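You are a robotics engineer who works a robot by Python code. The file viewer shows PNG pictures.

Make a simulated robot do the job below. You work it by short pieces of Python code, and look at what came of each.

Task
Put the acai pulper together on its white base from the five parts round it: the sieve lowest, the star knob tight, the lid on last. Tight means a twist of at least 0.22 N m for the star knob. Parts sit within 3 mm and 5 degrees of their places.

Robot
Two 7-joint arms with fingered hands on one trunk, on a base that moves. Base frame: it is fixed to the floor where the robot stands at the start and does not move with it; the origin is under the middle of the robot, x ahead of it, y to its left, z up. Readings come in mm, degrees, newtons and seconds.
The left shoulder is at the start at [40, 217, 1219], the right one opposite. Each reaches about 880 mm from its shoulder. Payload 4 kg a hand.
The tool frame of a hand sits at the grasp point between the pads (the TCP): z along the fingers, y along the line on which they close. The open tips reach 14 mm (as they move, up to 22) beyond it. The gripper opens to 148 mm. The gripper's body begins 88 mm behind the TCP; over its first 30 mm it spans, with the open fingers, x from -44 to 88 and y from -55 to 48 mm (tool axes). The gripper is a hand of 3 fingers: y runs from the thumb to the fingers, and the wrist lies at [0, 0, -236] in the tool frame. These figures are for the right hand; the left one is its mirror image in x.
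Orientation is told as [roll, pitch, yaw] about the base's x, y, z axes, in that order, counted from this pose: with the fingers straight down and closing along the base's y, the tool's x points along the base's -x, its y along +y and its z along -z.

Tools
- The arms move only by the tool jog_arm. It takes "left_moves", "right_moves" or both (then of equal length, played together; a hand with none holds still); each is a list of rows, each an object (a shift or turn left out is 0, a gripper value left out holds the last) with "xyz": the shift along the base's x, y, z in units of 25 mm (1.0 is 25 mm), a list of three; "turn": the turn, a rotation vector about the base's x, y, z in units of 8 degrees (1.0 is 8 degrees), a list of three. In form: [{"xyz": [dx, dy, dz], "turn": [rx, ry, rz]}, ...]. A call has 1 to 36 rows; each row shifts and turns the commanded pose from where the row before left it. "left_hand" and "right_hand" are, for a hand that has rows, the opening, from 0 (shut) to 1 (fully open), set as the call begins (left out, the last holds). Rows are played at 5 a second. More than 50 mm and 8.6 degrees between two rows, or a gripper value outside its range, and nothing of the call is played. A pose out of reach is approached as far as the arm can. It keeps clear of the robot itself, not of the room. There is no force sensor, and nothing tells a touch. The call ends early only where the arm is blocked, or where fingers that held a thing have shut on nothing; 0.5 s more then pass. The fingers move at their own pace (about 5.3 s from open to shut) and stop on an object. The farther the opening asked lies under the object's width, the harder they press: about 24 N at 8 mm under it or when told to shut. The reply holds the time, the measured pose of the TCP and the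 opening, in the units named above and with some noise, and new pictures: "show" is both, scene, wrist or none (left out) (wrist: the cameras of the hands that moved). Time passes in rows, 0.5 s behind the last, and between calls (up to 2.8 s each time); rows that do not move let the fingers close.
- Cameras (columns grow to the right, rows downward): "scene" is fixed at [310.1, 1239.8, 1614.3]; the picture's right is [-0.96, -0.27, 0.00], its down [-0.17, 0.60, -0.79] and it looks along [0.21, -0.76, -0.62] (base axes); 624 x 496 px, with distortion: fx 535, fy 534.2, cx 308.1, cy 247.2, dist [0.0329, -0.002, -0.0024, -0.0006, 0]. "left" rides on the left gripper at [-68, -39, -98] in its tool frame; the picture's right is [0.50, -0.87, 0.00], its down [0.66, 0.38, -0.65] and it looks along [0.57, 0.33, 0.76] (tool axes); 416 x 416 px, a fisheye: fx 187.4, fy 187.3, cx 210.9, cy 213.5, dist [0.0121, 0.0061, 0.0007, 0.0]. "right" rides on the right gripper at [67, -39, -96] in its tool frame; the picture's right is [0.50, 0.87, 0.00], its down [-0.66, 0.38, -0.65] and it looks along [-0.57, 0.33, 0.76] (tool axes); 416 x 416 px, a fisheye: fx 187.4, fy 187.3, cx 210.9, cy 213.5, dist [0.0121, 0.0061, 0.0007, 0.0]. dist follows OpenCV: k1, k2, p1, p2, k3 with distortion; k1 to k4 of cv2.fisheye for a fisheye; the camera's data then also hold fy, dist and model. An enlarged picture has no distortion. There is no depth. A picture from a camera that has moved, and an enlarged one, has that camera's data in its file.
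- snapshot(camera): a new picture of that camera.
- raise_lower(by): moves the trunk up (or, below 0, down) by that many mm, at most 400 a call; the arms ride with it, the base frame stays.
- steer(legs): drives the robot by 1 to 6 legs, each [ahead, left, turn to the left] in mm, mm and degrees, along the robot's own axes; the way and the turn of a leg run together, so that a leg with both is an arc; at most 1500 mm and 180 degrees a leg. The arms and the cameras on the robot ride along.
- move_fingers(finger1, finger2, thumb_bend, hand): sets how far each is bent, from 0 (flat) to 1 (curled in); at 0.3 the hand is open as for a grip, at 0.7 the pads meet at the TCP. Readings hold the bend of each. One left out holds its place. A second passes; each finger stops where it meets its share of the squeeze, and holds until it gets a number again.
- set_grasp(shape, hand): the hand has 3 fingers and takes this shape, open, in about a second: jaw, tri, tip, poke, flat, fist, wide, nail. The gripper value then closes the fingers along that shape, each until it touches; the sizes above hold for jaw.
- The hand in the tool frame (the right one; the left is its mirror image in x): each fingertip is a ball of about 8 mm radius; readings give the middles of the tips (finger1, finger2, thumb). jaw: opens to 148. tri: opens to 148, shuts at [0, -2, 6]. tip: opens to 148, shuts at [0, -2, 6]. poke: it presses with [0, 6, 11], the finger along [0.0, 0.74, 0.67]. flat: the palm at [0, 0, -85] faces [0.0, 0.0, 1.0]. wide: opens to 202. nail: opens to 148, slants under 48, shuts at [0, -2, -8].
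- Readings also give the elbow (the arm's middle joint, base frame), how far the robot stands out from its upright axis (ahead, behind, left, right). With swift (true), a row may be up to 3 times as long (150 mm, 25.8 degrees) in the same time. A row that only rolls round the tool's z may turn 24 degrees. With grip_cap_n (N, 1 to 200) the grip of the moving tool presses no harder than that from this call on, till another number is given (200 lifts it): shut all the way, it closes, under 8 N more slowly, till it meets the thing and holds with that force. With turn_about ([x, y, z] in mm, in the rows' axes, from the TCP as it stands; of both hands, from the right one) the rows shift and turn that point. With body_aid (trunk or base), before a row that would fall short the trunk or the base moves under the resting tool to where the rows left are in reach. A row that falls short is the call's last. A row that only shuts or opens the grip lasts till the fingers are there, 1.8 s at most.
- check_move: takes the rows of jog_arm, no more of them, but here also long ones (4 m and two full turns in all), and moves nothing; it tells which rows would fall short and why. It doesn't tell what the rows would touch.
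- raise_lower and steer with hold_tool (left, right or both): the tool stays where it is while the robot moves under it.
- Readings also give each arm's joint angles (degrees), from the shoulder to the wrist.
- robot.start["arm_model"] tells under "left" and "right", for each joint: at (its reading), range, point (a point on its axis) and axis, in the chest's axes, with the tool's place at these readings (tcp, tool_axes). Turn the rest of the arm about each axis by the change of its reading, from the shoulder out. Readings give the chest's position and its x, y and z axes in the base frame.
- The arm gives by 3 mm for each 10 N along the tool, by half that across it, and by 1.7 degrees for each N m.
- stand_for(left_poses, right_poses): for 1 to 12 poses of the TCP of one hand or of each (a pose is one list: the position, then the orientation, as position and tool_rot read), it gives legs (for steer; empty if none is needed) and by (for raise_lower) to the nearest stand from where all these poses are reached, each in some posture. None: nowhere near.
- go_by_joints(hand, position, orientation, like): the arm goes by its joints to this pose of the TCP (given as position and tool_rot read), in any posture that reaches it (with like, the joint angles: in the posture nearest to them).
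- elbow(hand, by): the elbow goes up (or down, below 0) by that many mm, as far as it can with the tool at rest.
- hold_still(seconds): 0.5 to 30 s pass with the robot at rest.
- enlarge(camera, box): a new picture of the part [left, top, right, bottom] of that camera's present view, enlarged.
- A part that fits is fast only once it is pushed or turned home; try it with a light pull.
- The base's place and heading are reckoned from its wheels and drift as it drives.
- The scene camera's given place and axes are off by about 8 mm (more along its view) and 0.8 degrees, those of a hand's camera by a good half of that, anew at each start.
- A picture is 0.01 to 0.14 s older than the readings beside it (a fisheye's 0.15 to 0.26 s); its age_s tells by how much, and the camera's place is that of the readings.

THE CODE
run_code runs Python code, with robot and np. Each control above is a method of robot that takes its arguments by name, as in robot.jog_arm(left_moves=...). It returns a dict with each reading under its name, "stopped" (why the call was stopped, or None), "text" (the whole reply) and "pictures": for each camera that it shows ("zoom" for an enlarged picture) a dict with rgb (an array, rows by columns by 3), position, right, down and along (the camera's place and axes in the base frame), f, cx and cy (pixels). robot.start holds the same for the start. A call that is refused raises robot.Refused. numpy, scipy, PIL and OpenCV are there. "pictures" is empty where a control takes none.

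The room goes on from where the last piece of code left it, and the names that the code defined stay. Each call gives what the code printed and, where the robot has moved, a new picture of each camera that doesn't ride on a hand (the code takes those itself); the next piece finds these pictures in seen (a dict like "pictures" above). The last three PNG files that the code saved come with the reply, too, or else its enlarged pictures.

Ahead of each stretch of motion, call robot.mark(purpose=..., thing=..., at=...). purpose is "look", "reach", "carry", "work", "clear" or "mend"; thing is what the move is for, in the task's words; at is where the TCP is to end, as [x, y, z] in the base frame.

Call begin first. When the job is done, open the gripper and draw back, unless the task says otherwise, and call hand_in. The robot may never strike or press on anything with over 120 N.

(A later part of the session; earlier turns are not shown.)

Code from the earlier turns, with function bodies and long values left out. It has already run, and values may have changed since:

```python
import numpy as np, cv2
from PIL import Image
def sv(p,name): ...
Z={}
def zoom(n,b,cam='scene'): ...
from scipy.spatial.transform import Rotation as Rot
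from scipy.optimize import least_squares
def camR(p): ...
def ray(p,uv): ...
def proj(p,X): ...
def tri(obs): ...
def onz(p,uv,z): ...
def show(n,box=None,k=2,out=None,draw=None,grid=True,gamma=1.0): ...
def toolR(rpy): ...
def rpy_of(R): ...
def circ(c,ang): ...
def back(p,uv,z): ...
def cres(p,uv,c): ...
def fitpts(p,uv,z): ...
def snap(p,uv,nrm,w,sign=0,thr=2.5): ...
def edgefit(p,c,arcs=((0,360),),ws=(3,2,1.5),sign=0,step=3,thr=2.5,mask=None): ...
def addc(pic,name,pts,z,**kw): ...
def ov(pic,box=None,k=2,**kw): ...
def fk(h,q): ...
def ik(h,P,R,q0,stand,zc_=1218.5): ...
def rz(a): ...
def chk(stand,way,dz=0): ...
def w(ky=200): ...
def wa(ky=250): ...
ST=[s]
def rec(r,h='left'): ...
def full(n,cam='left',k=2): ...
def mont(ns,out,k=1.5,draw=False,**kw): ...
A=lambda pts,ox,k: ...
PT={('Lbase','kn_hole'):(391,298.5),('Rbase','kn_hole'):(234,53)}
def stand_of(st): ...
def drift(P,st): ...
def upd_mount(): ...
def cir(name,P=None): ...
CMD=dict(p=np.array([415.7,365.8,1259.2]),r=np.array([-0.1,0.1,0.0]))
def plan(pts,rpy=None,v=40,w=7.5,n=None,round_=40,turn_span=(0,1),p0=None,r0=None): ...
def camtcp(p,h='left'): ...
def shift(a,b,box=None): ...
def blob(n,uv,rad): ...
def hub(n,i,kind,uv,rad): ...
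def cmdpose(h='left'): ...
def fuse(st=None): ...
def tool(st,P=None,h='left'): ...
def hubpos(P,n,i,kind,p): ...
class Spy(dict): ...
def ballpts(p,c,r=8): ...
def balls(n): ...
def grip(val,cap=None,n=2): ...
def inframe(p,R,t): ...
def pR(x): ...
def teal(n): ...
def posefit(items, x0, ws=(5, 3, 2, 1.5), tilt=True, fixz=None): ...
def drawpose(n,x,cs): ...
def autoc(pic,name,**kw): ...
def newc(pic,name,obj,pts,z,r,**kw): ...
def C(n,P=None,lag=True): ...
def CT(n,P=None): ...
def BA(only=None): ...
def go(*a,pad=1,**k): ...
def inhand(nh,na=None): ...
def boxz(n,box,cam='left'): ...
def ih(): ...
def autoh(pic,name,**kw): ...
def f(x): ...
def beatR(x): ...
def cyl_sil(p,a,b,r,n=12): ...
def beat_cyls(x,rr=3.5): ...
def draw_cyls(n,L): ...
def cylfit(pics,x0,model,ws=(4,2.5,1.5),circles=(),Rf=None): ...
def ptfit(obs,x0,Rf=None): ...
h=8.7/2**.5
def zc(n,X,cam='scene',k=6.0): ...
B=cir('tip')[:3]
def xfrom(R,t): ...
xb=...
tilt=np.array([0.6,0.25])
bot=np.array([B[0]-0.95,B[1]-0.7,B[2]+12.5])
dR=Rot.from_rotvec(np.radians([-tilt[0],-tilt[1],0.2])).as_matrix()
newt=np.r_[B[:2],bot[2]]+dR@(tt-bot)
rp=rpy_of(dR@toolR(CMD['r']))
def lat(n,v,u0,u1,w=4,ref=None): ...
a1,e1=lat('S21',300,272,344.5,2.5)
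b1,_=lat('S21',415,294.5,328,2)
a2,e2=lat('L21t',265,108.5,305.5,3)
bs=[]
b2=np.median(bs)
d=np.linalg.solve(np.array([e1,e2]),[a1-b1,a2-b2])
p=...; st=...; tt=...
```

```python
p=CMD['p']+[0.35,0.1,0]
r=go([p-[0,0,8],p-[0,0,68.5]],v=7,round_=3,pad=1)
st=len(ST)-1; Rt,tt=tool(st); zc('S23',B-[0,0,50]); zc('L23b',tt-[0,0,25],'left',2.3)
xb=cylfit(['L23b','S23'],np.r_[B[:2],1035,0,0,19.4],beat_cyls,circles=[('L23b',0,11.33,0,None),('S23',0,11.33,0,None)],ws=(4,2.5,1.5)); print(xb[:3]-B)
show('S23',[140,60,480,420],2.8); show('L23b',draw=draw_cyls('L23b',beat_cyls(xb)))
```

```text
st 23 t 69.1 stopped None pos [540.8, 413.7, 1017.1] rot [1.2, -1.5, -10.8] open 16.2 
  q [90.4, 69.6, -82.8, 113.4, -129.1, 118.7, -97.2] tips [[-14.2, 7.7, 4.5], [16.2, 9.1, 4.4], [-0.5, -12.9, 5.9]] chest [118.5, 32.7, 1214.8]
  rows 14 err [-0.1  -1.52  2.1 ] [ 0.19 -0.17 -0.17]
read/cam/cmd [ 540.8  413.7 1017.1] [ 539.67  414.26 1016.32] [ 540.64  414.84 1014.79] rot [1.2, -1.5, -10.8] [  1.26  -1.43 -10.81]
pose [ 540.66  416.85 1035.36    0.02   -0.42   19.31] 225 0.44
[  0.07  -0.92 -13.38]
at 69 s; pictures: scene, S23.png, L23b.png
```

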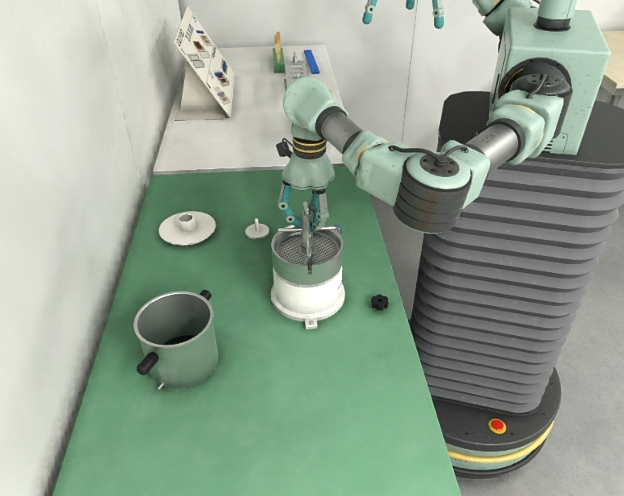

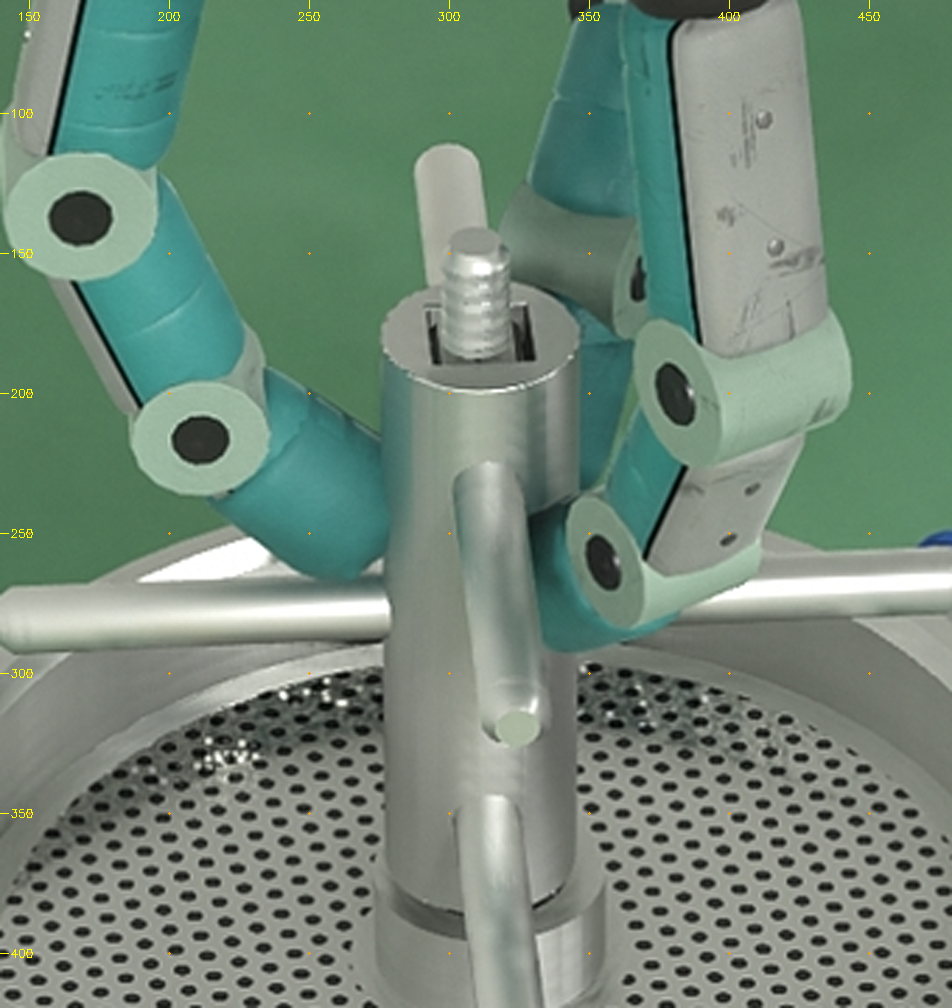

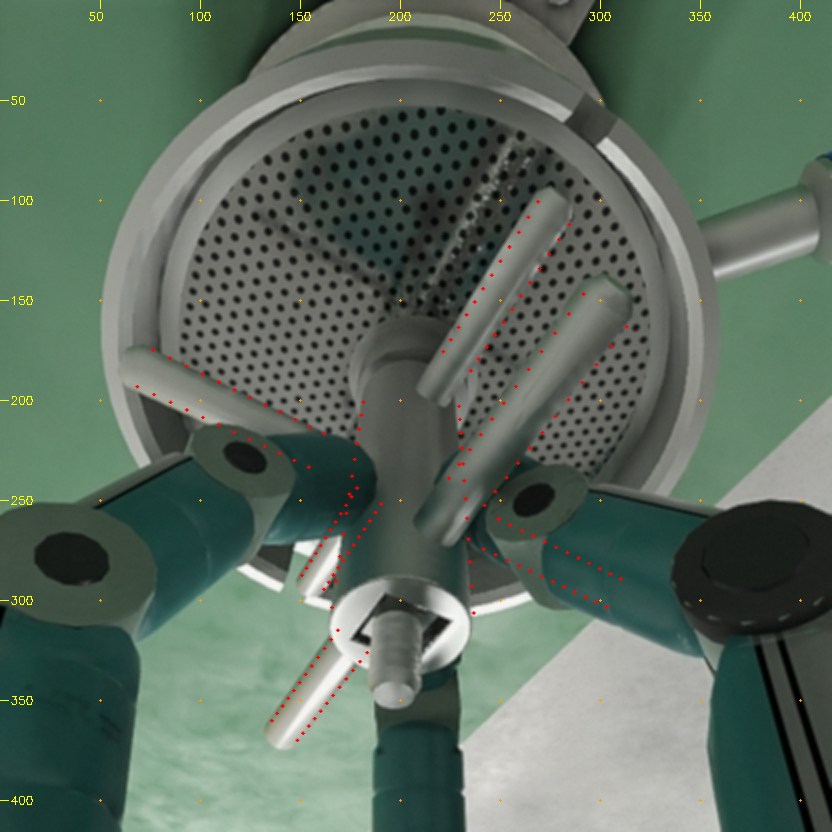

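```python
K=cir('kn_hole')[:3]
q=back(C('knob'),[(283,193.3),(306.5,193),(333.5,203.3),(348,217.5),(351.3,239),(341.5,253),(316.5,264.3),(292,264),(264.5,253),(251.3,239),(248.3,217.5),(258.5,203.5)],K[2])-K
an=np.degrees(np.arctan2(q[:,1],q[:,0])); print(K,np.hypot(q[:,0],q[:,1]),an)
lobe=np.degrees(np.angle(np.exp(6j*np.radians([np.degrees(np.arctan2(*(q[i]+q[i+1])[1::-1])) for i in range(0,12,2)])).sum()))/6; print('lobe',lobe%60)
psi=lobe%60+60; print(psi)
robot.mark(purpose='clear',thing='beater',at=[540,415,1078])
grip(0.41,n=2)
print(ST[-1]['left_elbow'])
if ST[-1]['left_opening']>50:
    CMD['p']=cmdpose(); p=CMD['p']
    robot.mark(purpose='reach',thing='star knob',at=[K[0],K[1],839])
    r=go([[B[0],B[1],1092],[420,416,1075],K+[0,0,120],K+[0,0,30]],[0,0,psi],v=26,round_=30,turn_span=(0.14,0.85),pad=1,w=8.4)
    st=len(ST)-1; Rt,tt=tool(st); print(ST[-1]['left_elbow'])
    zc('L25k',K,'left',3.2); zc('S25',K+[0,0,10]); zc('S25b',B-[0,0,60]); show('L25k',draw=[proj(C('L25k'),circ(cir('kn_hole'),np.arange(0,360,30)))],gamma=0.7);show('S25'); show('S25b')
```

```text
[384.66 415.35 839.97] [18.19 18.3  18.13 18.21 18.25 18.18 18.45 18.38 18.29 18.25 18.35 18.27] [ -61.79  -88.19 -121.5  -148.32  177.2   151.54  117.38   90.88   57.54   32.19   -2.18  -28.28]
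lobe 44.70947175073859
104.70947175073859
st 24 t 71.2 stopped None pos [539.4, 412.8, 1014.9] rot [1.3, -1.5, -10.8] open 60.3 
  q [90.2, 69.6, -82.8, 113.4, -129.1, 118.5, -97.0] tips [[-33.2, 19.5, 6.2], [33.4, 19.4, 5.8], [0.1, -37.8, 6.2]] chest [118.4, 32.7, 1214.8]
[310.7, 577.7, 1216.6]
st 25 t 76.3 stopped None pos [384.7, 415.7, 870.2] rot [0.2, -0.3, 104.9] open 59.9 
  q [61.8, 86.5, -86.9, 137.2, -136.4, 89.1, 42.1] tips [[-33.2, 19.5, 6.2], [33.4, 19.4, 5.8], [0.1, -37.8, 6.2]] chest [117.8, 31.5, 1214.9]
  rows 24 err [0.04 0.35 0.23] [ 0.2  -0.3   0.19]
read/cam/cmd [384.7 415.7 870.2] [383.47 414.97 870.32] [385.07 415.87 870.02] rot [0.2, -0.3, 104.9] [  0.22  -0.2  104.78]
[204.3, 609.4, 1191.6]
at 76 s; pictures: scene, L25k.png, S25.png, S25b.png
```

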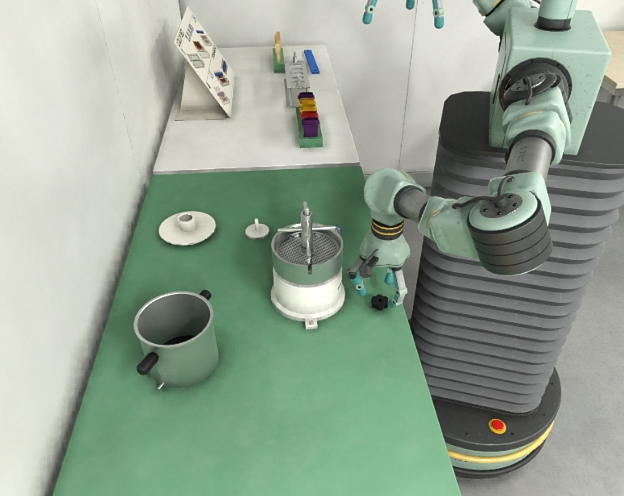

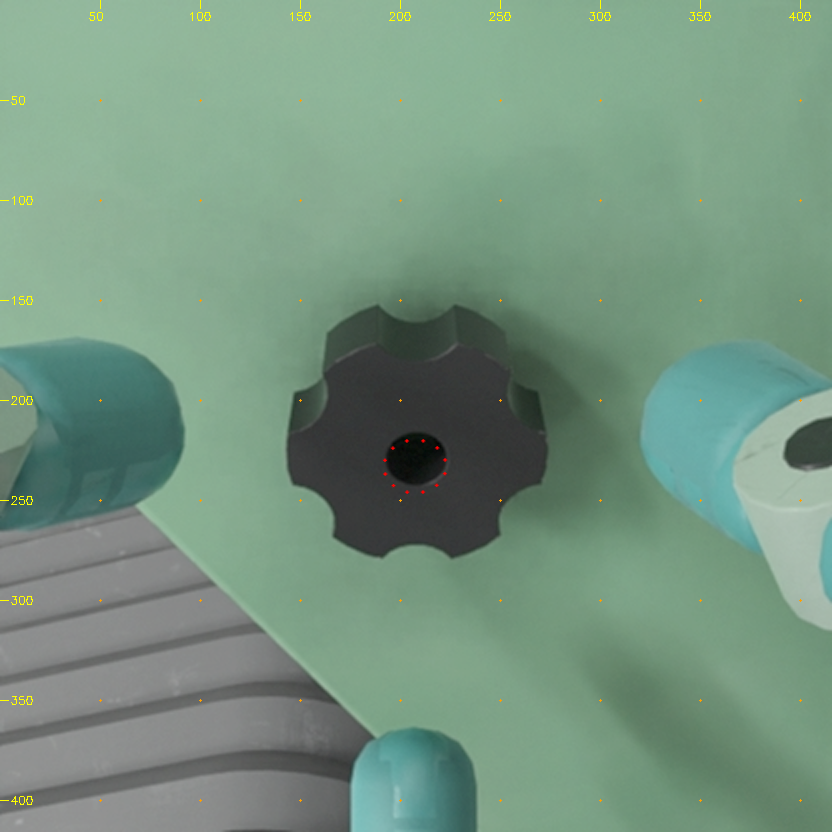

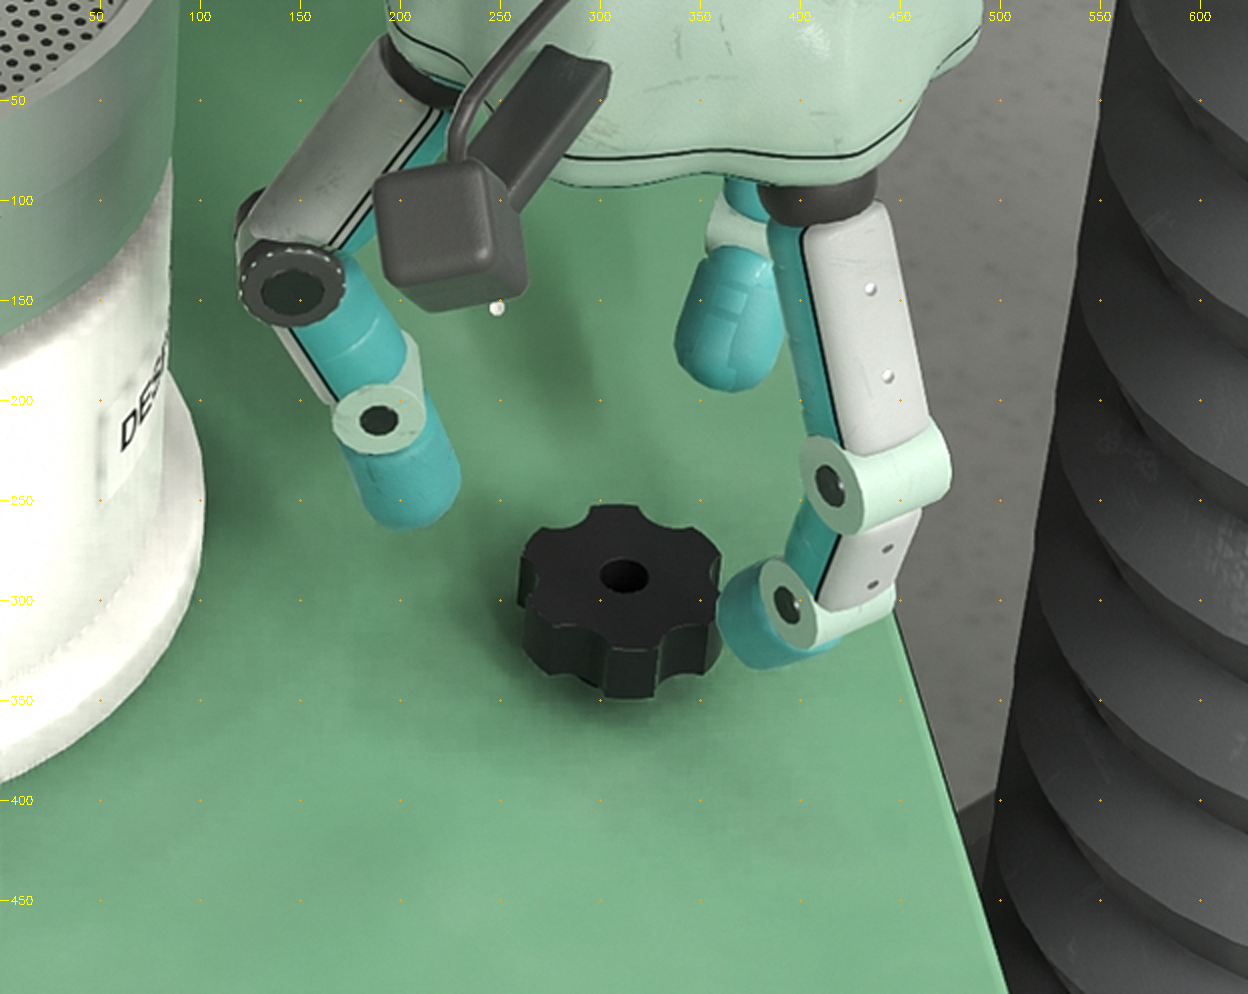

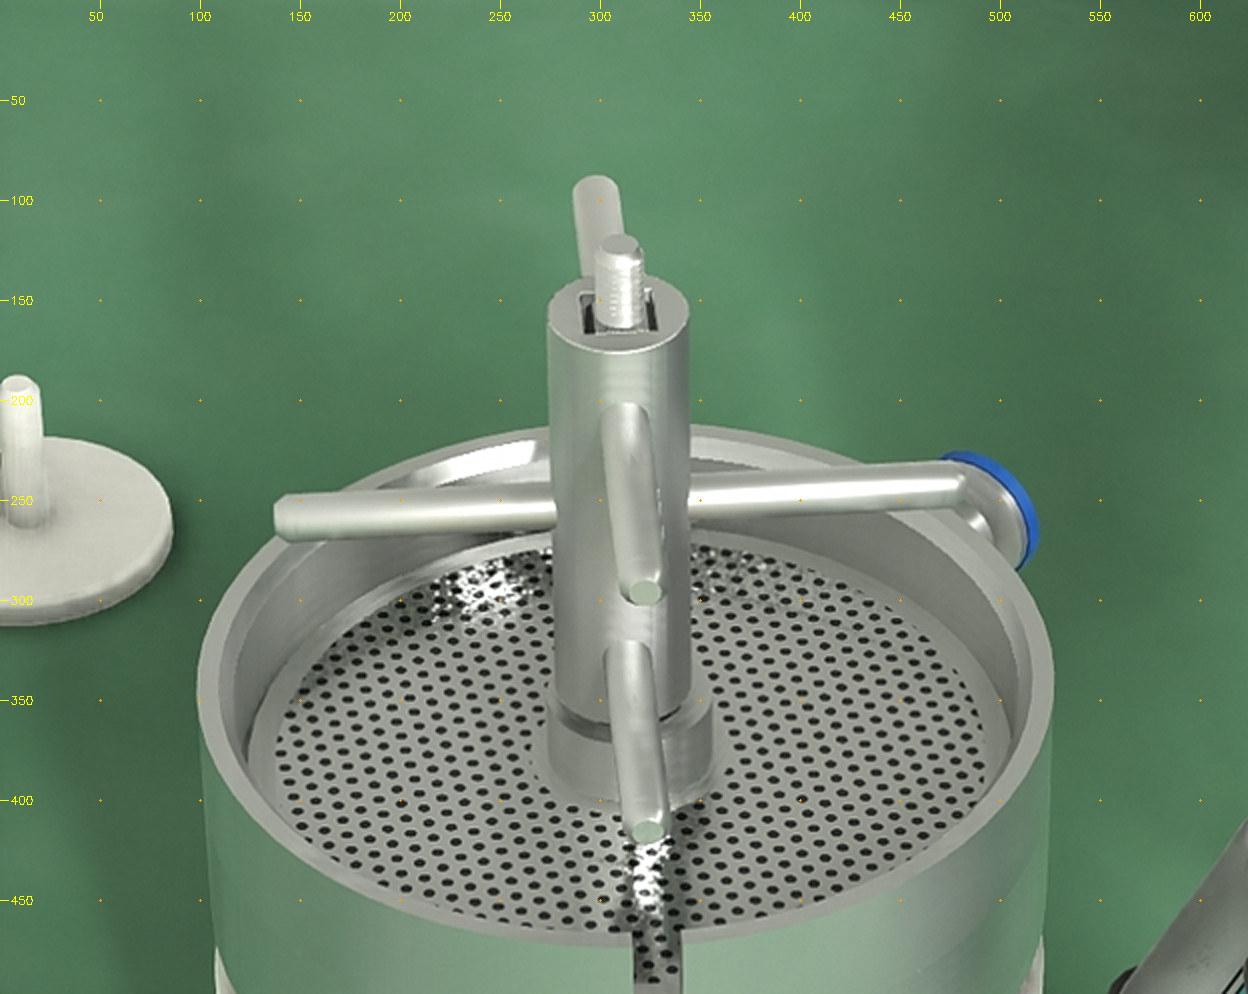

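```python
autoc('L25k','kn_hole',sign=1,ws=(6,3,1.5),step=8)
hub('S25',0,'d',(394,302),13);hub('S25',0,'p',(415,243),14)
PT[('L22b','kn_hole')]=(301,215.5)
SD=BA(only=['base','tip','kn',', 25']); Rt,tt=tool(25); K=cir('kn_hole')[:3]; B=cir('tip')[:3]
cs=A([(382,557),(451,557),(501,534),(541,484),(546,433),(509,365),(456,344),(378,344),(325,365),(288,433),(293,484),(333,535)],0,2)
c=fitpts(C('L25k'),cs,K[2]); q=back(C('L25k'),cs,K[2])-c[:3]; print(c,np.degrees(np.arctan2(q[:,1],q[:,0]))%60,K-tt)
d=K-tt; p=CMD['p']+np.r_[d[:2],0]
go([p-[0,0,8],p+[0,0,d[2]-0.6]],[-0.2,0.2,104.7],v=9,round_=5,pad=0)
grip(0,20,n=3)
st=len(ST)-1; Rt,tt=tool(st)
zc('L27k',tt,'left',4); zc('S27',K); show('L27k',gamma=0.7);show('S27',[170,110,450,360],3)
```

```text
L25k kn_hole [385.13 416.54 839.97   4.16] (45, 45, 0.16)
S25 0 d [392.91 302.27] [-1.09  0.27]
S25 0 p [414.44 242.73] [-0.56 -0.27]
big: [(('Rd2', 'dr_o'), 12)]
('c', 'kn_hole') [840.01   4.24] +- [0.9  0.06]
('c', 'tip') [1048.76    3.08] +- [0.84 0.05]
('cam', 'left') [-0.14  1.61  3.88  0.55  0.12  0.19] +- [0.26 0.25 0.83 0.05 0.05 0.07]
('cam', 'right') [10.39 -1.7  -8.9  -0.23  0.24  0.39] +- [0.86 1.08 1.18 0.08 0.07 0.1 ]
('cam', 'scene') [-1.03 -5.11  5.97  0.15 -0.53 -0.28] +- [0.84 0.87 1.15 0.05 0.03 0.05]
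('hub', 'd', 25) [51.1  -8.52] +- [0.84 1.22]
('hub', 'p', 25) [ 59.36 -42.31] +- [0.94 1.3 ]
('o', 'base') [540.57 417.97] +- [0.25 0.3 ]
('o', 'knob') [384.68 415.6 ] +- [0.26 0.33]
('st', 'left', 25) [-0.3  -0.66  0.37 -0.01  0.    0.  ] +- [0.31 0.38 0.46 0.08 0.08 0.08]
[384.96 415.59 840.01  17.89] [58.13 31.44 58.3  30.81 57.21 34.42 58.64 31.51 55.39 32.07 58.45 31.75] [  0.53   0.73 -30.52]
st 26 t 77.9 stopped None pos [386.8, 417.4, 839.5] rot [0.1, -0.2, 104.8] open 59.9 
  q [57.9, 84.4, -89.0, 134.3, -139.2, 84.1, 44.7] tips [[-33.2, 19.5, 6.2], [33.4, 19.4, 5.8], [0.1, -37.8, 6.2]] chest [117.9, 31.4, 1214.9]
  rows 6 err [1.61 1.31 0.66] [ 0.3 -0.4  0.1]
st 27 t 80.1 stopped None pos [386.5, 417.1, 839.6] rot [0.1, -0.2, 104.8] open 26.7 
  q [57.9, 84.4, -89.0, 134.4, -139.3, 84.1, 44.8] tips [[-17.1, 11.2, 5.2], [18.3, 10.6, 4.5], [-0.3, -20.1, 5.8]] chest [117.8, 31.4, 1214.9]
read/cam/cmd [386.5 417.1 839.6] [384.85 415.81 838.39] [385.11 416.38 838.71] rot [0.1, -0.2, 104.8] [  0.2   -0.21 104.74]
at 80 s; pictures: scene, L27k.png, S27.png
```

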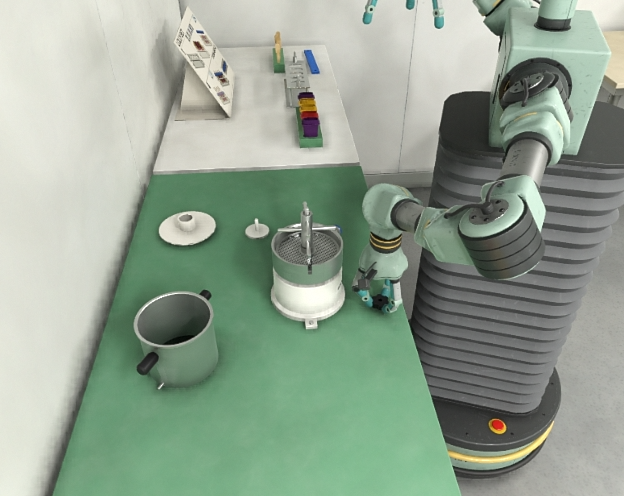

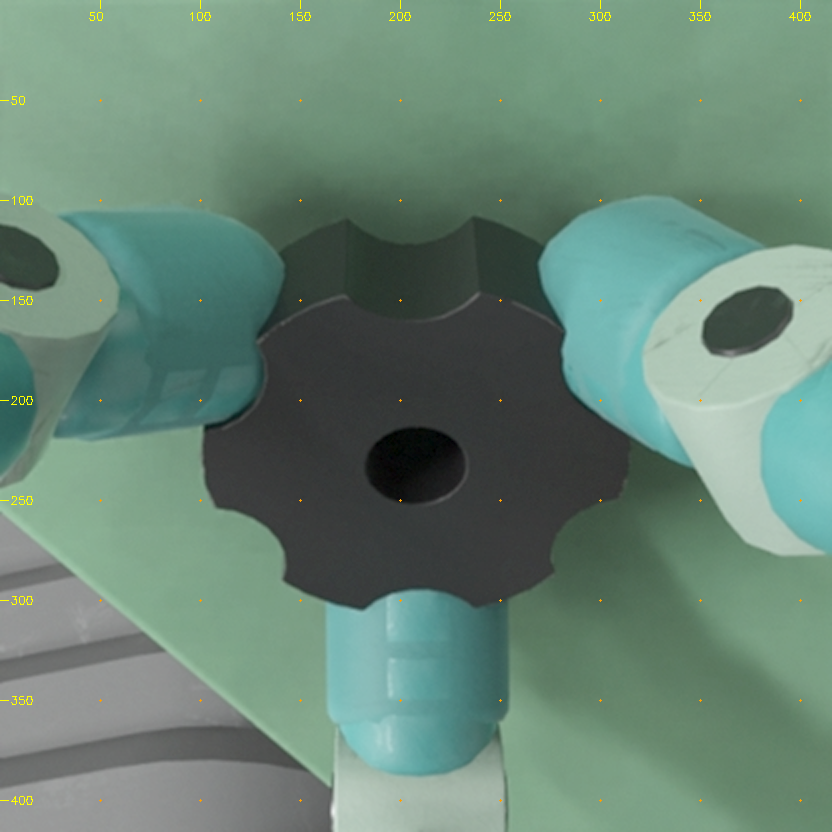

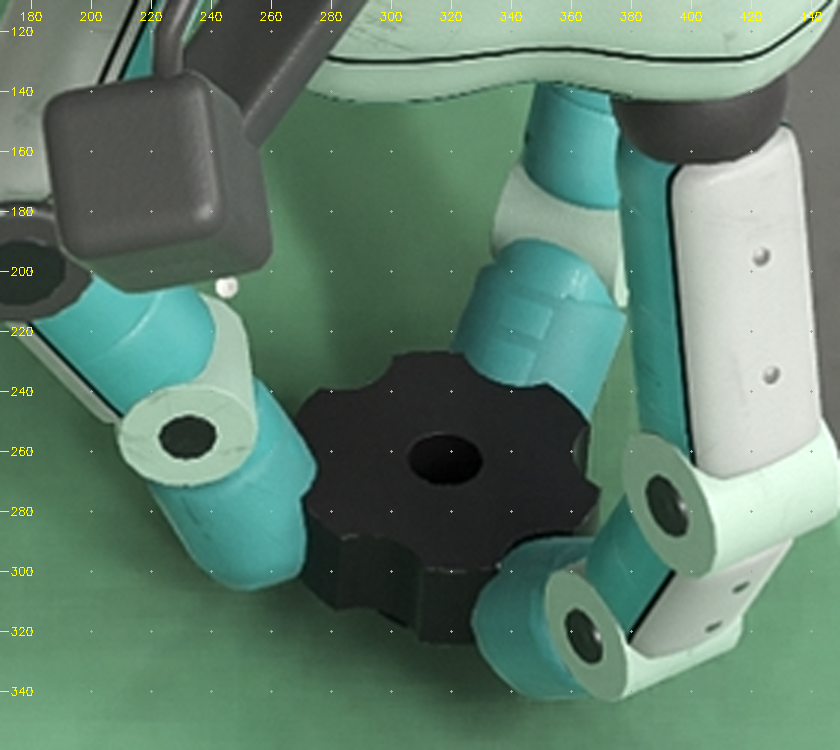

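```python
def knobpts():
    a=np.radians(np.array([[k*60-13.2,k*60+13.2] for k in range(6)]).ravel()); return np.c_[18.25*np.cos(a),18.25*np.sin(a),0*a]
def knob_outline(n=6):
    P_=[]
    for k in range(6):
        a=np.radians(k*60+np.linspace(-10,10,n)); P_.append(np.c_[18.25*np.cos(a),18.25*np.sin(a),0*a])
    return P_
cs=A([(364,611),(474,608),(554,572),(621,497),(628,415),(566,334),(481,292),(346,295),(258,342),(204,426),(216,508),(283,581)],0,2)
p=CT('L27k'); q=back(p,cs,-1); ang=np.degrees(np.arctan2(q[:,1],q[:,0])); KP=knobpts(); ka=np.degrees(np.arctan2(KP[:,1],KP[:,0]))
idx=[np.argmin(np.abs((ka-a+180)%360-180)) for a in ang]; ok=[i for i in range(12) if i!=4]
o=least_squares(lambda x:(proj(p,x[:3]+KP[idx]@beatR(x).T)-np.array(cs))[ok].ravel(),[0,0,-1,0,0,0]); print(o.x,o.fun.std())
to=o.x[:3].copy()
robot.mark(purpose='carry',thing='star knob',at=[B[0],B[1],1062])
CMD['p']=cmdpose(); p=CMD['p']; Rd=toolR([0,0,248]); T=B+[0,0,26.5]-Rd@to+[0.6,0.2,0]; print(T)
r=go([p+[0,0,130],[440,417,T[2]+12],T+[0,0,12],T],[0,0,248],v=22,round_=35,turn_span=(0.06,0.92),pad=1,w=8.4)
if r and not r['stopped']:
    st=len(ST)-1; Rt,tt=tool(st); print(r.get("left joints allow a turn about the tool's z of"))
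    zc('L28k',tt-[0,0,12],'left',4); zc('L28b',tt-[0,0,45],'left',2.0); zc('S28',B+[0,0,5]); zc('R28',B+[0,0,5],'right',10)
    mont(['L28k','L28b','R28'],'a',gamma=0.75);show('S28',[190,130,430,350],4,gamma=0.75)
```

```text
[ 0.55  1.12 -0.89 -0.78  0.92 -0.89] 0.8609516179529753
[ 539.92  418.09 1074.37]
st 28 t 85.4 stopped None pos [539.6, 418.1, 1076.2] rot [0.3, -0.3, -112.1] open 26.7 
  q [85.3, 67.3, -65.7, 109.4, -138.9, 140.0, 146.6] tips [[-18.3, 9.8, 5.2], [17.8, 10.9, 3.5], [-0.3, -20.1, 5.8]] chest [118.2, 32.5, 1219.5]
  rows 25 err [-0.32  0.01  1.83] [ 0.3 -0.3 -0.1]
read/cam/cmd [ 539.6  418.1 1076.2] [ 540.08  418.32 1075.11] [ 540.11  418.56 1074.29] rot [0.3, -0.3, -112.1] [   0.37   -0.38 -112.13]
[330.0, -40.0]
at 85 s; pictures: scene, a.png, S28.png
```

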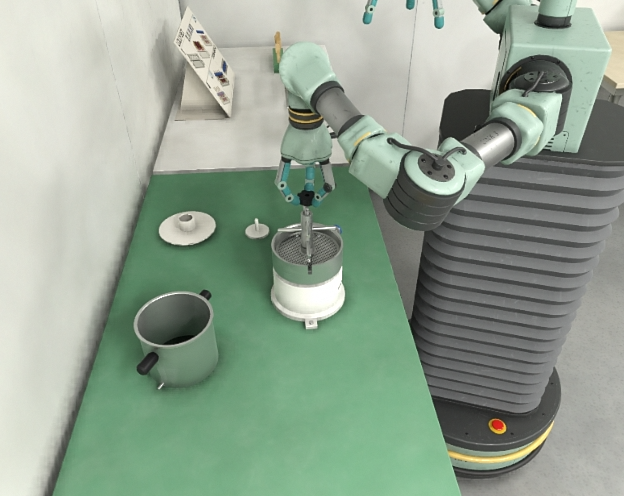

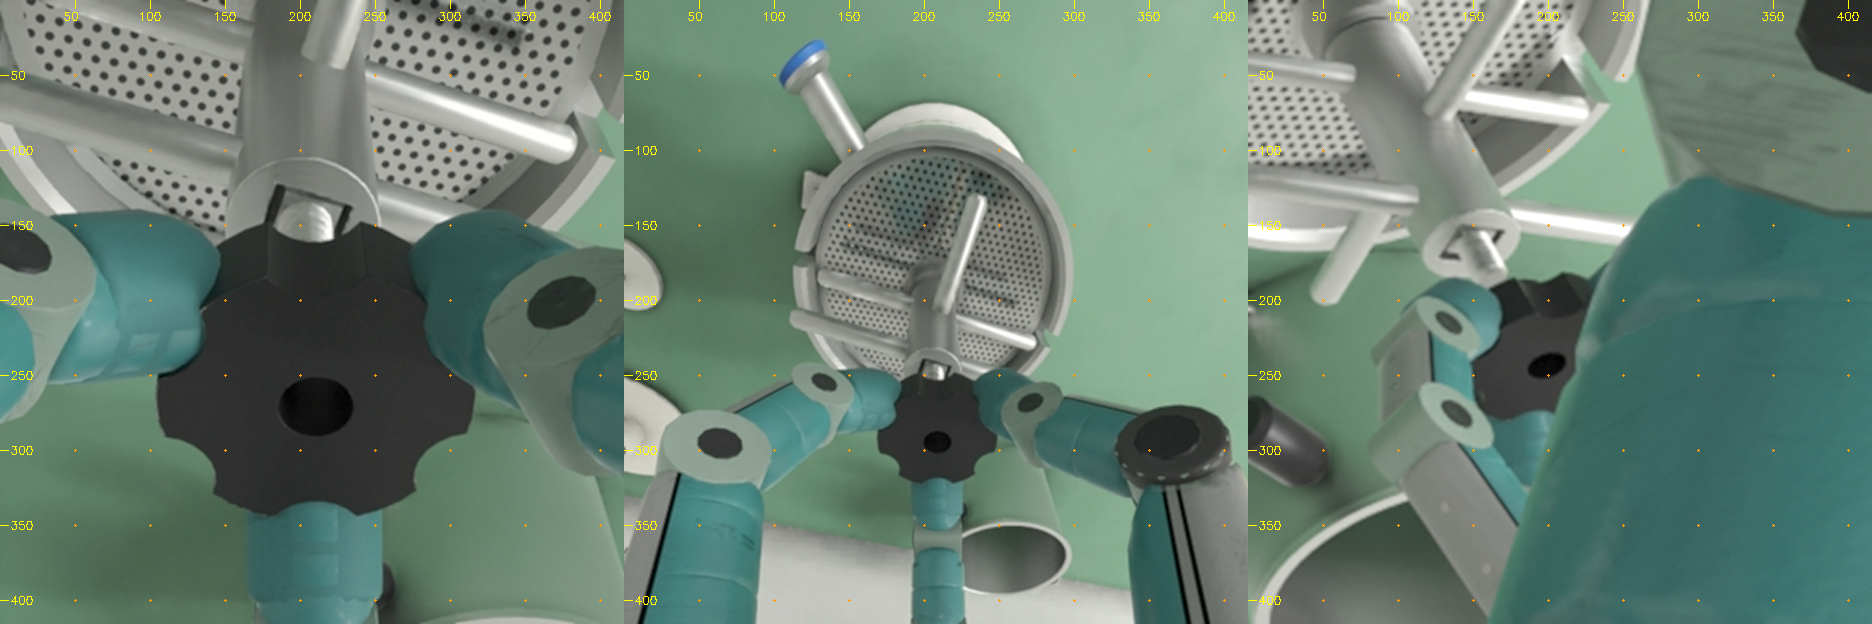

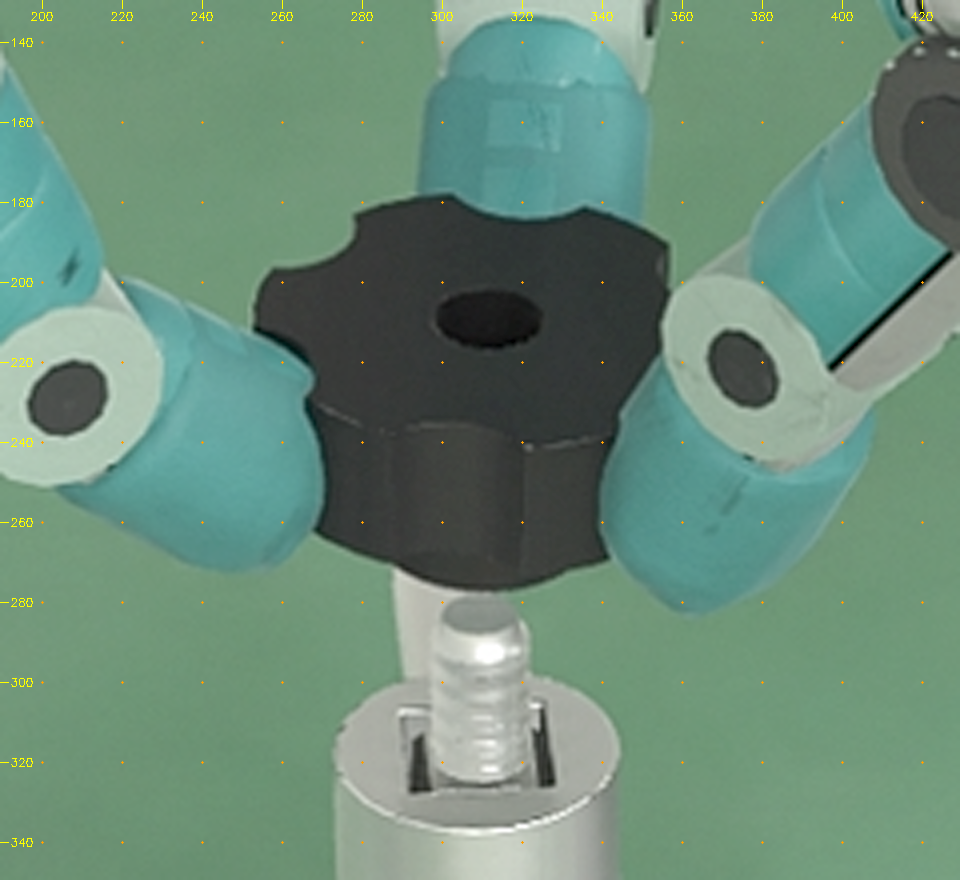

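```python
autoc('L28b','rim_o',sign=0,ws=(3,2,1.5),arcs=((110,175),(265,330)),step=2)
hub('S28',1,'d',(206.5,229),15);hub('L28b',0,'d',(133.5,255),14);hub('L28b',0,'p',(64,295.5),24)
SD=BA(only=['base','tip',', 28']); Rt,tt=tool(28); B=cir('tip')[:3]
x0=xfrom(Rt@beatR(o.x)@np.diag([1,-1,-1.]),tt+Rt@to); print(x0)
def match(n,uvs,x):
    q=proj(C(n),x[:3]+KP@beatR(x).T); return [(n,KP[np.argmin(np.linalg.norm(q-uv,axis=1))],uv) for uv in uvs]
ob=match('S28',[(278,183),(302.5,177.7),(335.5,181),(357,190.5),(321.5,241.3),(286,237.3),(252.7,211),(257.5,196.7)],x0)+[('S28',(0,0,0),blob('S28',(311.5,209.3),20))]
ob+=match('L28k',A([(281,517),(352,516),(416,492),(470,433),(165,436),(213,493)],0,1.5),x0)
print(blob('L28k',(210.5,271),36)); ob+=[('L28k',(0,0,0),blob('L28k',(210.5,271),36))]
show('L28k',[90,90,330,360],4,gamma=0.6,draw=[proj(C('L28k'),x0[:3]+KP@beatR(x0).T)])
a1,e1=lat('S28',209.3,298.5,325,2); b1,_=lat('S28',292,297.3,322,2)
a2,e2=lat('L28k',271,185.5,235.5,3); b2,_=lat('L28k',148,151,254,3); lat('L28k',154,183,222,2)
print(np.linalg.solve(np.array([e1,e2]),[a1-b1,a2-b2]))
```

```text
L28b rim_o [541.34 416.93 962.8   71.4 ] (66, 59, 0.14)
S28 1 d [206.62 229.12] [0.12 0.12]
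L28b 0 d [133.15 254.4 ] [-0.35 -0.6 ]
L28b 0 p [ 63.61 295.15] [-0.39 -0.35]
big: [(('Rd2', 'dr_o'), 12)]
('c', 'tip') [1048.57    3.08] +- [0.83 0.05]
('cam', 'left') [-0.25  1.48  3.74  0.57  0.13  0.17] +- [0.25 0.24 0.82 0.05 0.05 0.07]
('cam', 'right') [10.2  -2.02 -8.72 -0.22  0.23  0.37] +- [0.85 1.07 1.17 0.08 0.07 0.1 ]
('cam', 'scene') [-1.17 -4.96  5.87  0.14 -0.54 -0.27] +- [0.82 0.87 1.14 0.05 0.03 0.05]
('hub', 'd', 28) [37.68 -9.09] +- [0.36 1.02]
('hub', 'p', 28) [ 50.31 -40.45] +- [0.41 1.08]
('o', 'base') [540.73 417.73] +- [0.23 0.26]
('st', 'left', 28) [-0.6   0.42  0.49  0.03  0.04 -0.  ] +- [0.35 0.37 0.4  0.08 0.08 0.08]
[ 540.63  418.89 1076.37    0.15   -1.22   68.78]
[210.37 270.7 ]
S28 209.3 [298.55 324.59] lateral -1.08 along az 16 width 8.16
S28 292 [297.47 321.61] lateral -0.09 along az 16 width 7.71
L28k 271 [185.46 235.39] lateral 1.5 along az 127 width 8.7
L28k 148 [149.47 251.46] lateral -0.42 along az 127 width 22.31
L28k 154 [184.61 221.54] lateral 0.14 along az 127 width 8.02
[-1.41  1.34]
at 85 s; pictures: L28k.png
```

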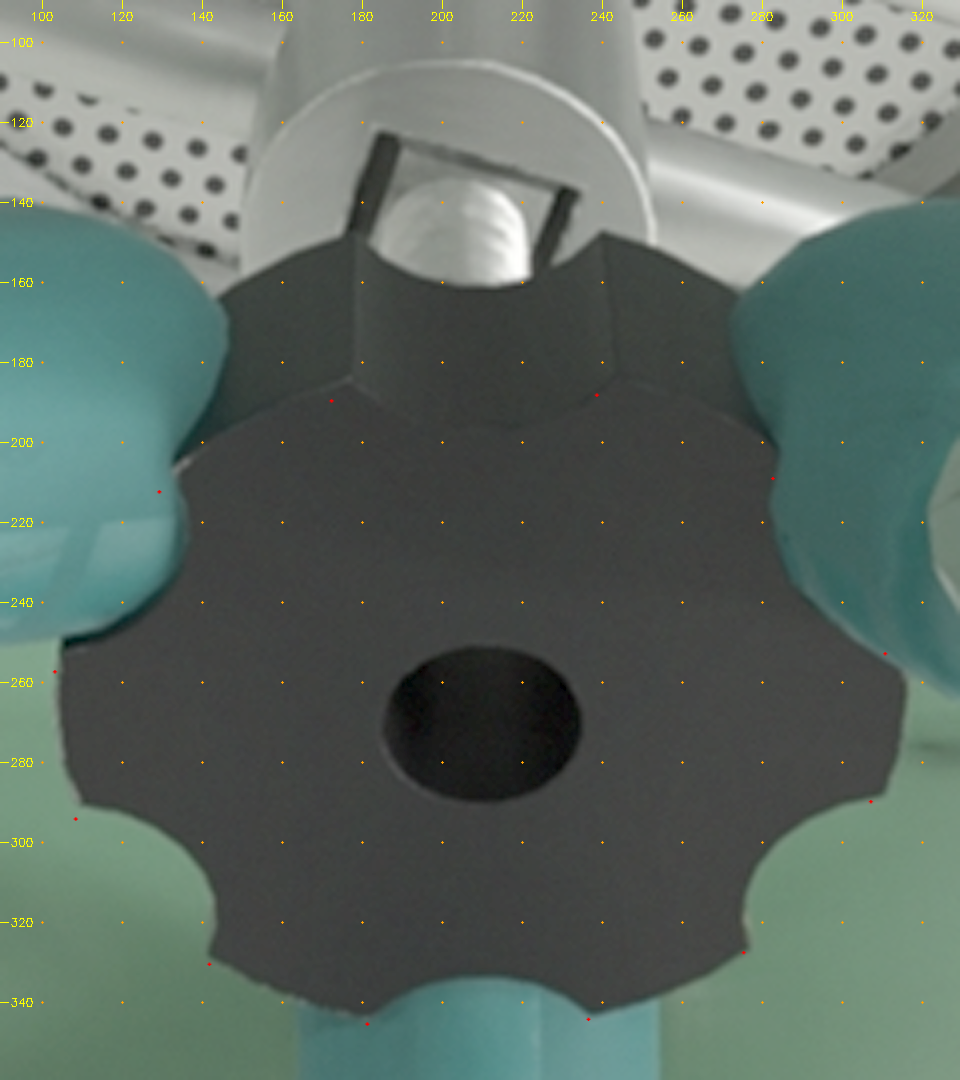

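```python
top=[(181,343.5),(237,343),(277,327),(311,288),(244.5,183.5),(177,184),(109.5,290.5),(141.5,328.5),(105,251.5),(132.5,207.5)]
ob=match('S28',[(278,183),(302.5,177.7),(335.5,181),(357,190.5),(321.5,241.3),(286,237.3),(252.7,211),(257.5,196.7)],x0)+[('S28',(0,0,0),blob('S28',(311.5,209.3),20))]
m=match('L28k',top,x0); ob+=m+[('L28k',(0,0,0),(210.4,271.2))]
HS=11.6
ob+=[('L28k',m[4][1]-[0,0,HS],(240,147)),('L28k',m[5][1]-[0,0,HS],(178,147.5)),('S28',ob[4][1]-[0,0,HS],(320,274.5)),('S28',ob[5][1]-[0,0,HS],(286,270.5))]
xk=ptfit(ob,x0); bot=xk[:3]+beatR(xk)@[0,0,-20]; print('top',xk[:3]-B,'bot',bot-B,'in tool',Rt.T@(xk[:3]-tt),Rt.T@(bot-tt))
show('S28',[240,165,380,300],7,gamma=0.5,draw=drawpose('S28',xk,[(-20,11)]))
```

```text
ptfit [ 539.37  418.49 1076.95    0.11   -2.1    67.5 ] [ 0.3 -0.1  0.2  0.4  0.2  0.2 -0.4 -0.  -0.7  0.4  1.   1.1  0.8  0.2 -0.   0.1 -0.3 -0.1  0.4  0.2  0.3  0.  -0.2 -0.7 -1.   0.1 -0.2 -0.1  0.4 -0.1 -0.4
 -0.2  0.4 -0.5  0.1  1.   0.5 -0.9 -0.4 -0.5 -0.1  0.9  0.1  0.8 -0.2 -1.6  0.2 -1. ]
top [-1.36  0.76 28.38] bot [-0.62  0.8   8.39] in tool [-0.3   0.11 -1.47] [ 0.13  0.67 18.51]
at 85 s; pictures: S28.png
```

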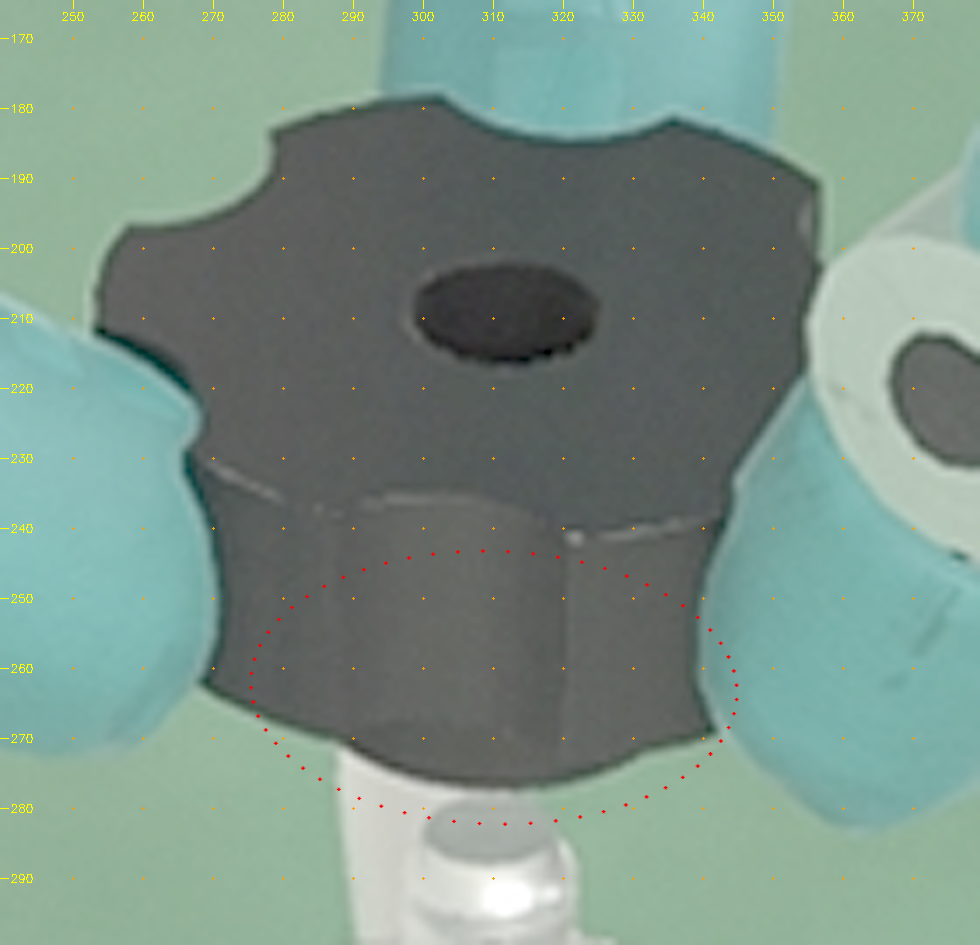

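```python
def kmeas(tag=None):
    st=len(ST)-1; Rt,tt=tool(st); n='S%d'%st; zc(n,B+[0,0,5]); zc('L%dk'%st,tt-[0,0,12],'left',4); p=C(n)
    uv=proj(p,[B[0],B[1],tt[2]+1.5])[0]
    try:
        c,e,q=edgefit(CT('L%dk'%st),[-0.3,0.1,-1.47,4.25],sign=0,ws=(6,3,1.5),step=8,thr=1.2); print('in hand',c,q)
    except Exception as ex: print(ex)
    a=show(n,[200,150,420,370],4,gamma=0.6,out='a',draw=[proj(p,np.array([[B[0],B[1],z] for z in (1055,1060,1065,1070)]))]); b=show('L%dk'%st,None,880/416,gamma=0.6,out='a')
    Image.fromarray(np.hstack([a[:880],b[:880]])).save('a.png'); return Rt,tt
p=CMD['p']+[0.8,-0.8,0]
r=go([p-[0,0,4],p+[0.2,0,-12.5]],[-0.3,0.4,248],v=2.6,round_=3,turn_span=(0,0.4),pad=1)
Rt,tt=kmeas()
```

```text
st 29 t 87.3 stopped None pos [540.9, 417.9, 1062.3] rot [0.1, 0.0, -112.1] open 27.2 
  q [83.1, 67.1, -65.4, 109.7, -139.2, 138.3, 147.9] tips [[-18.3, 9.8, 5.2], [18.1, 9.4, 4.2], [-0.3, -20.1, 5.8]] chest [118.2, 32.4, 1219.5]
  rows 9 err [-0.02  0.61  0.43] [ 0.4 -0.4 -0.1]
read/cam/cmd [ 540.9  417.9 1062.3] [ 540.65  416.9  1062.18] [ 541.04  417.67 1061.94] rot [0.1, 0.0, -112.1] [  -0.04    0.01 -112.23]
in hand [-0.31 -0.22 -1.47  4.35] (45, 45, 0.31)
at 87 s; pictures: scene, a.png
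```

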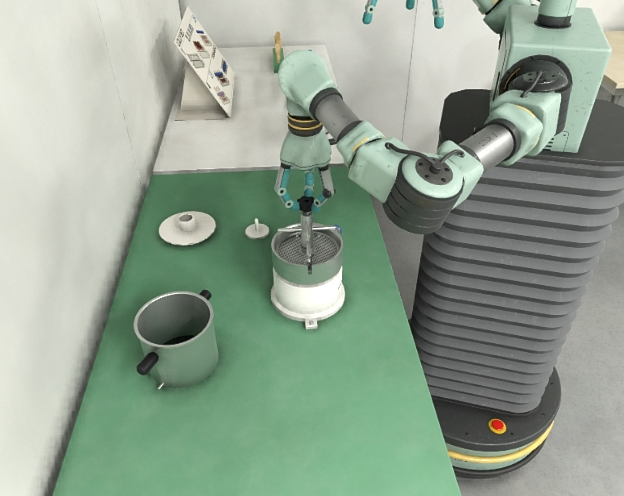

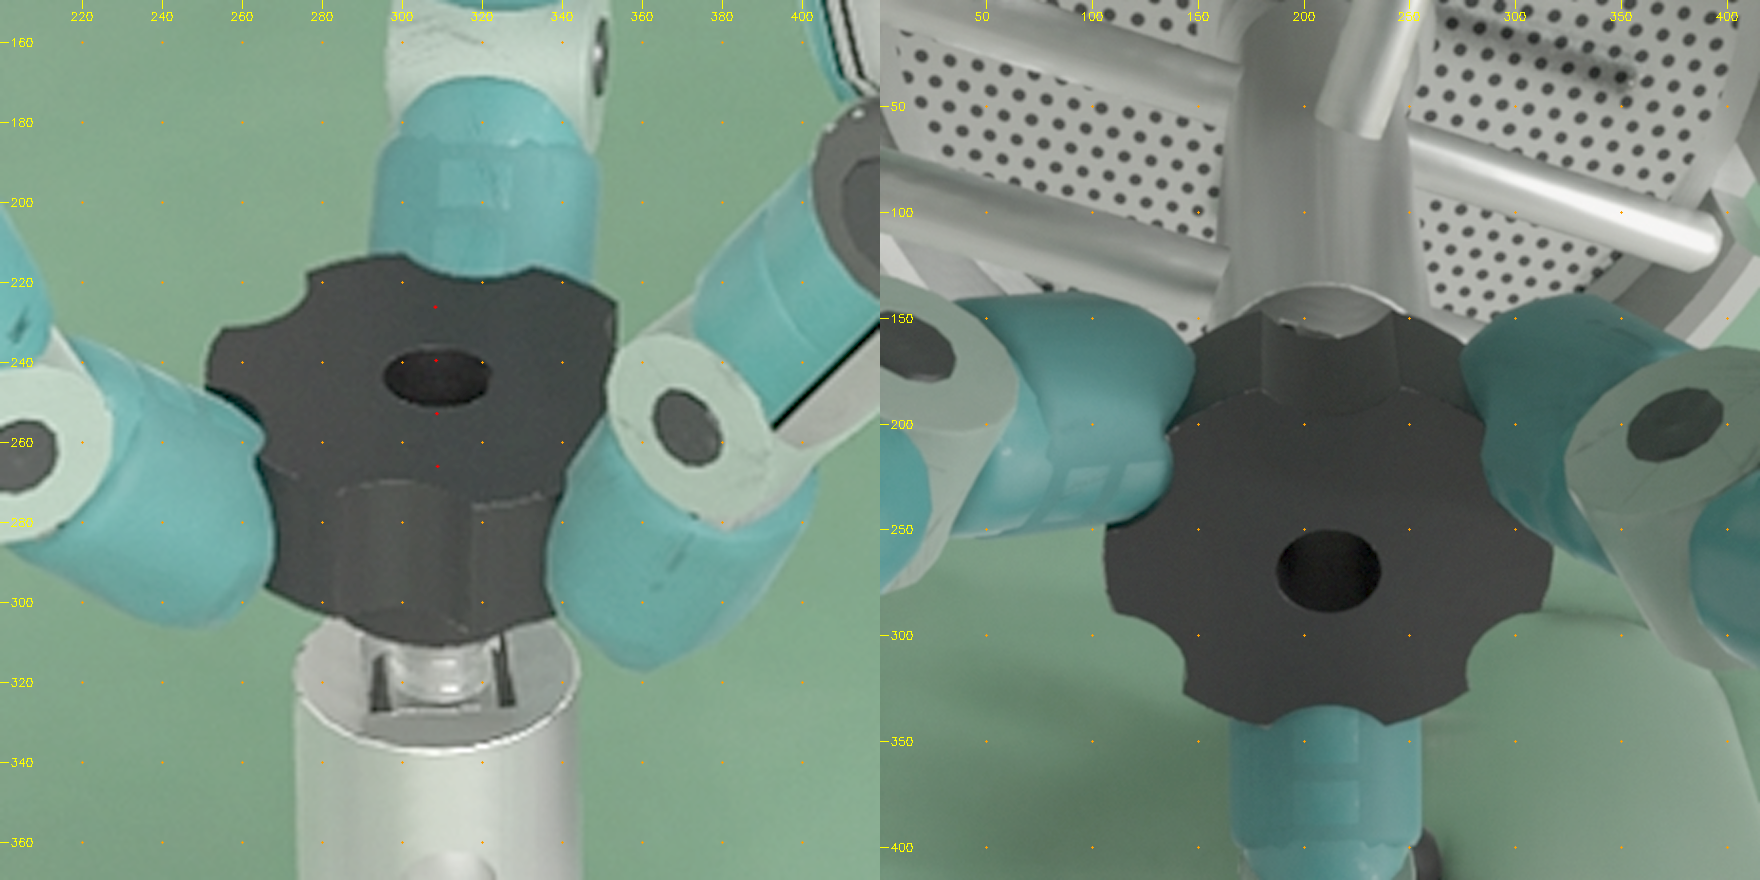

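```python
def ktop(n):
    p=C(n); tt=tool(Z[n]['st'])[1]; uv=proj(p,[B[0],B[1],tt[2]+1.5])[0]; q=blob(n,uv,18); o_,d=ray(p,q)
    X=o_+d*np.linalg.norm(B[:2]-o_[:2])/np.linalg.norm(d[:2]); print(n,'knob top',X-[B[0],B[1],0]); return X
ktop('S28');ktop('S29')
r=go([CMD['p']-[0,0,5]],v=1.8,pad=1)
Rt,tt=kmeas(); ktop('S30');
```

```text
S28 knob top [  -1.14   -0.32 1076.19]
S29 knob top [  -0.15   -0.04 1063.33]
st 30 t 88.6 stopped None pos [540.4, 417.0, 1058.9] rot [0.0, 0.0, -112.1] open 28.5 
  q [82.4, 67.0, -65.2, 109.7, -139.1, 137.7, 148.1] tips [[-18.3, 9.8, 5.2], [18.4, 10.3, 4.0], [0.4, -20.3, 4.6]] chest [117.8, 30.3, 1218.8]
  rows 6 err [-0.52 -0.29  2.03] [ 0.3 -0.4 -0.1]
read/cam/cmd [ 540.4  417.  1058.9] [ 541.4   417.33 1058.96] [ 540.37  417.53 1056.47] rot [0.0, 0.0, -112.1] [  -0.08    0.01 -112.23]
in hand [ 0.24 -0.22 -1.47  4.32] (45, 45, 0.16)
S30 knob top [  -0.09   -0.03 1060.37]
at 89 s; pictures: scene, a.png
```

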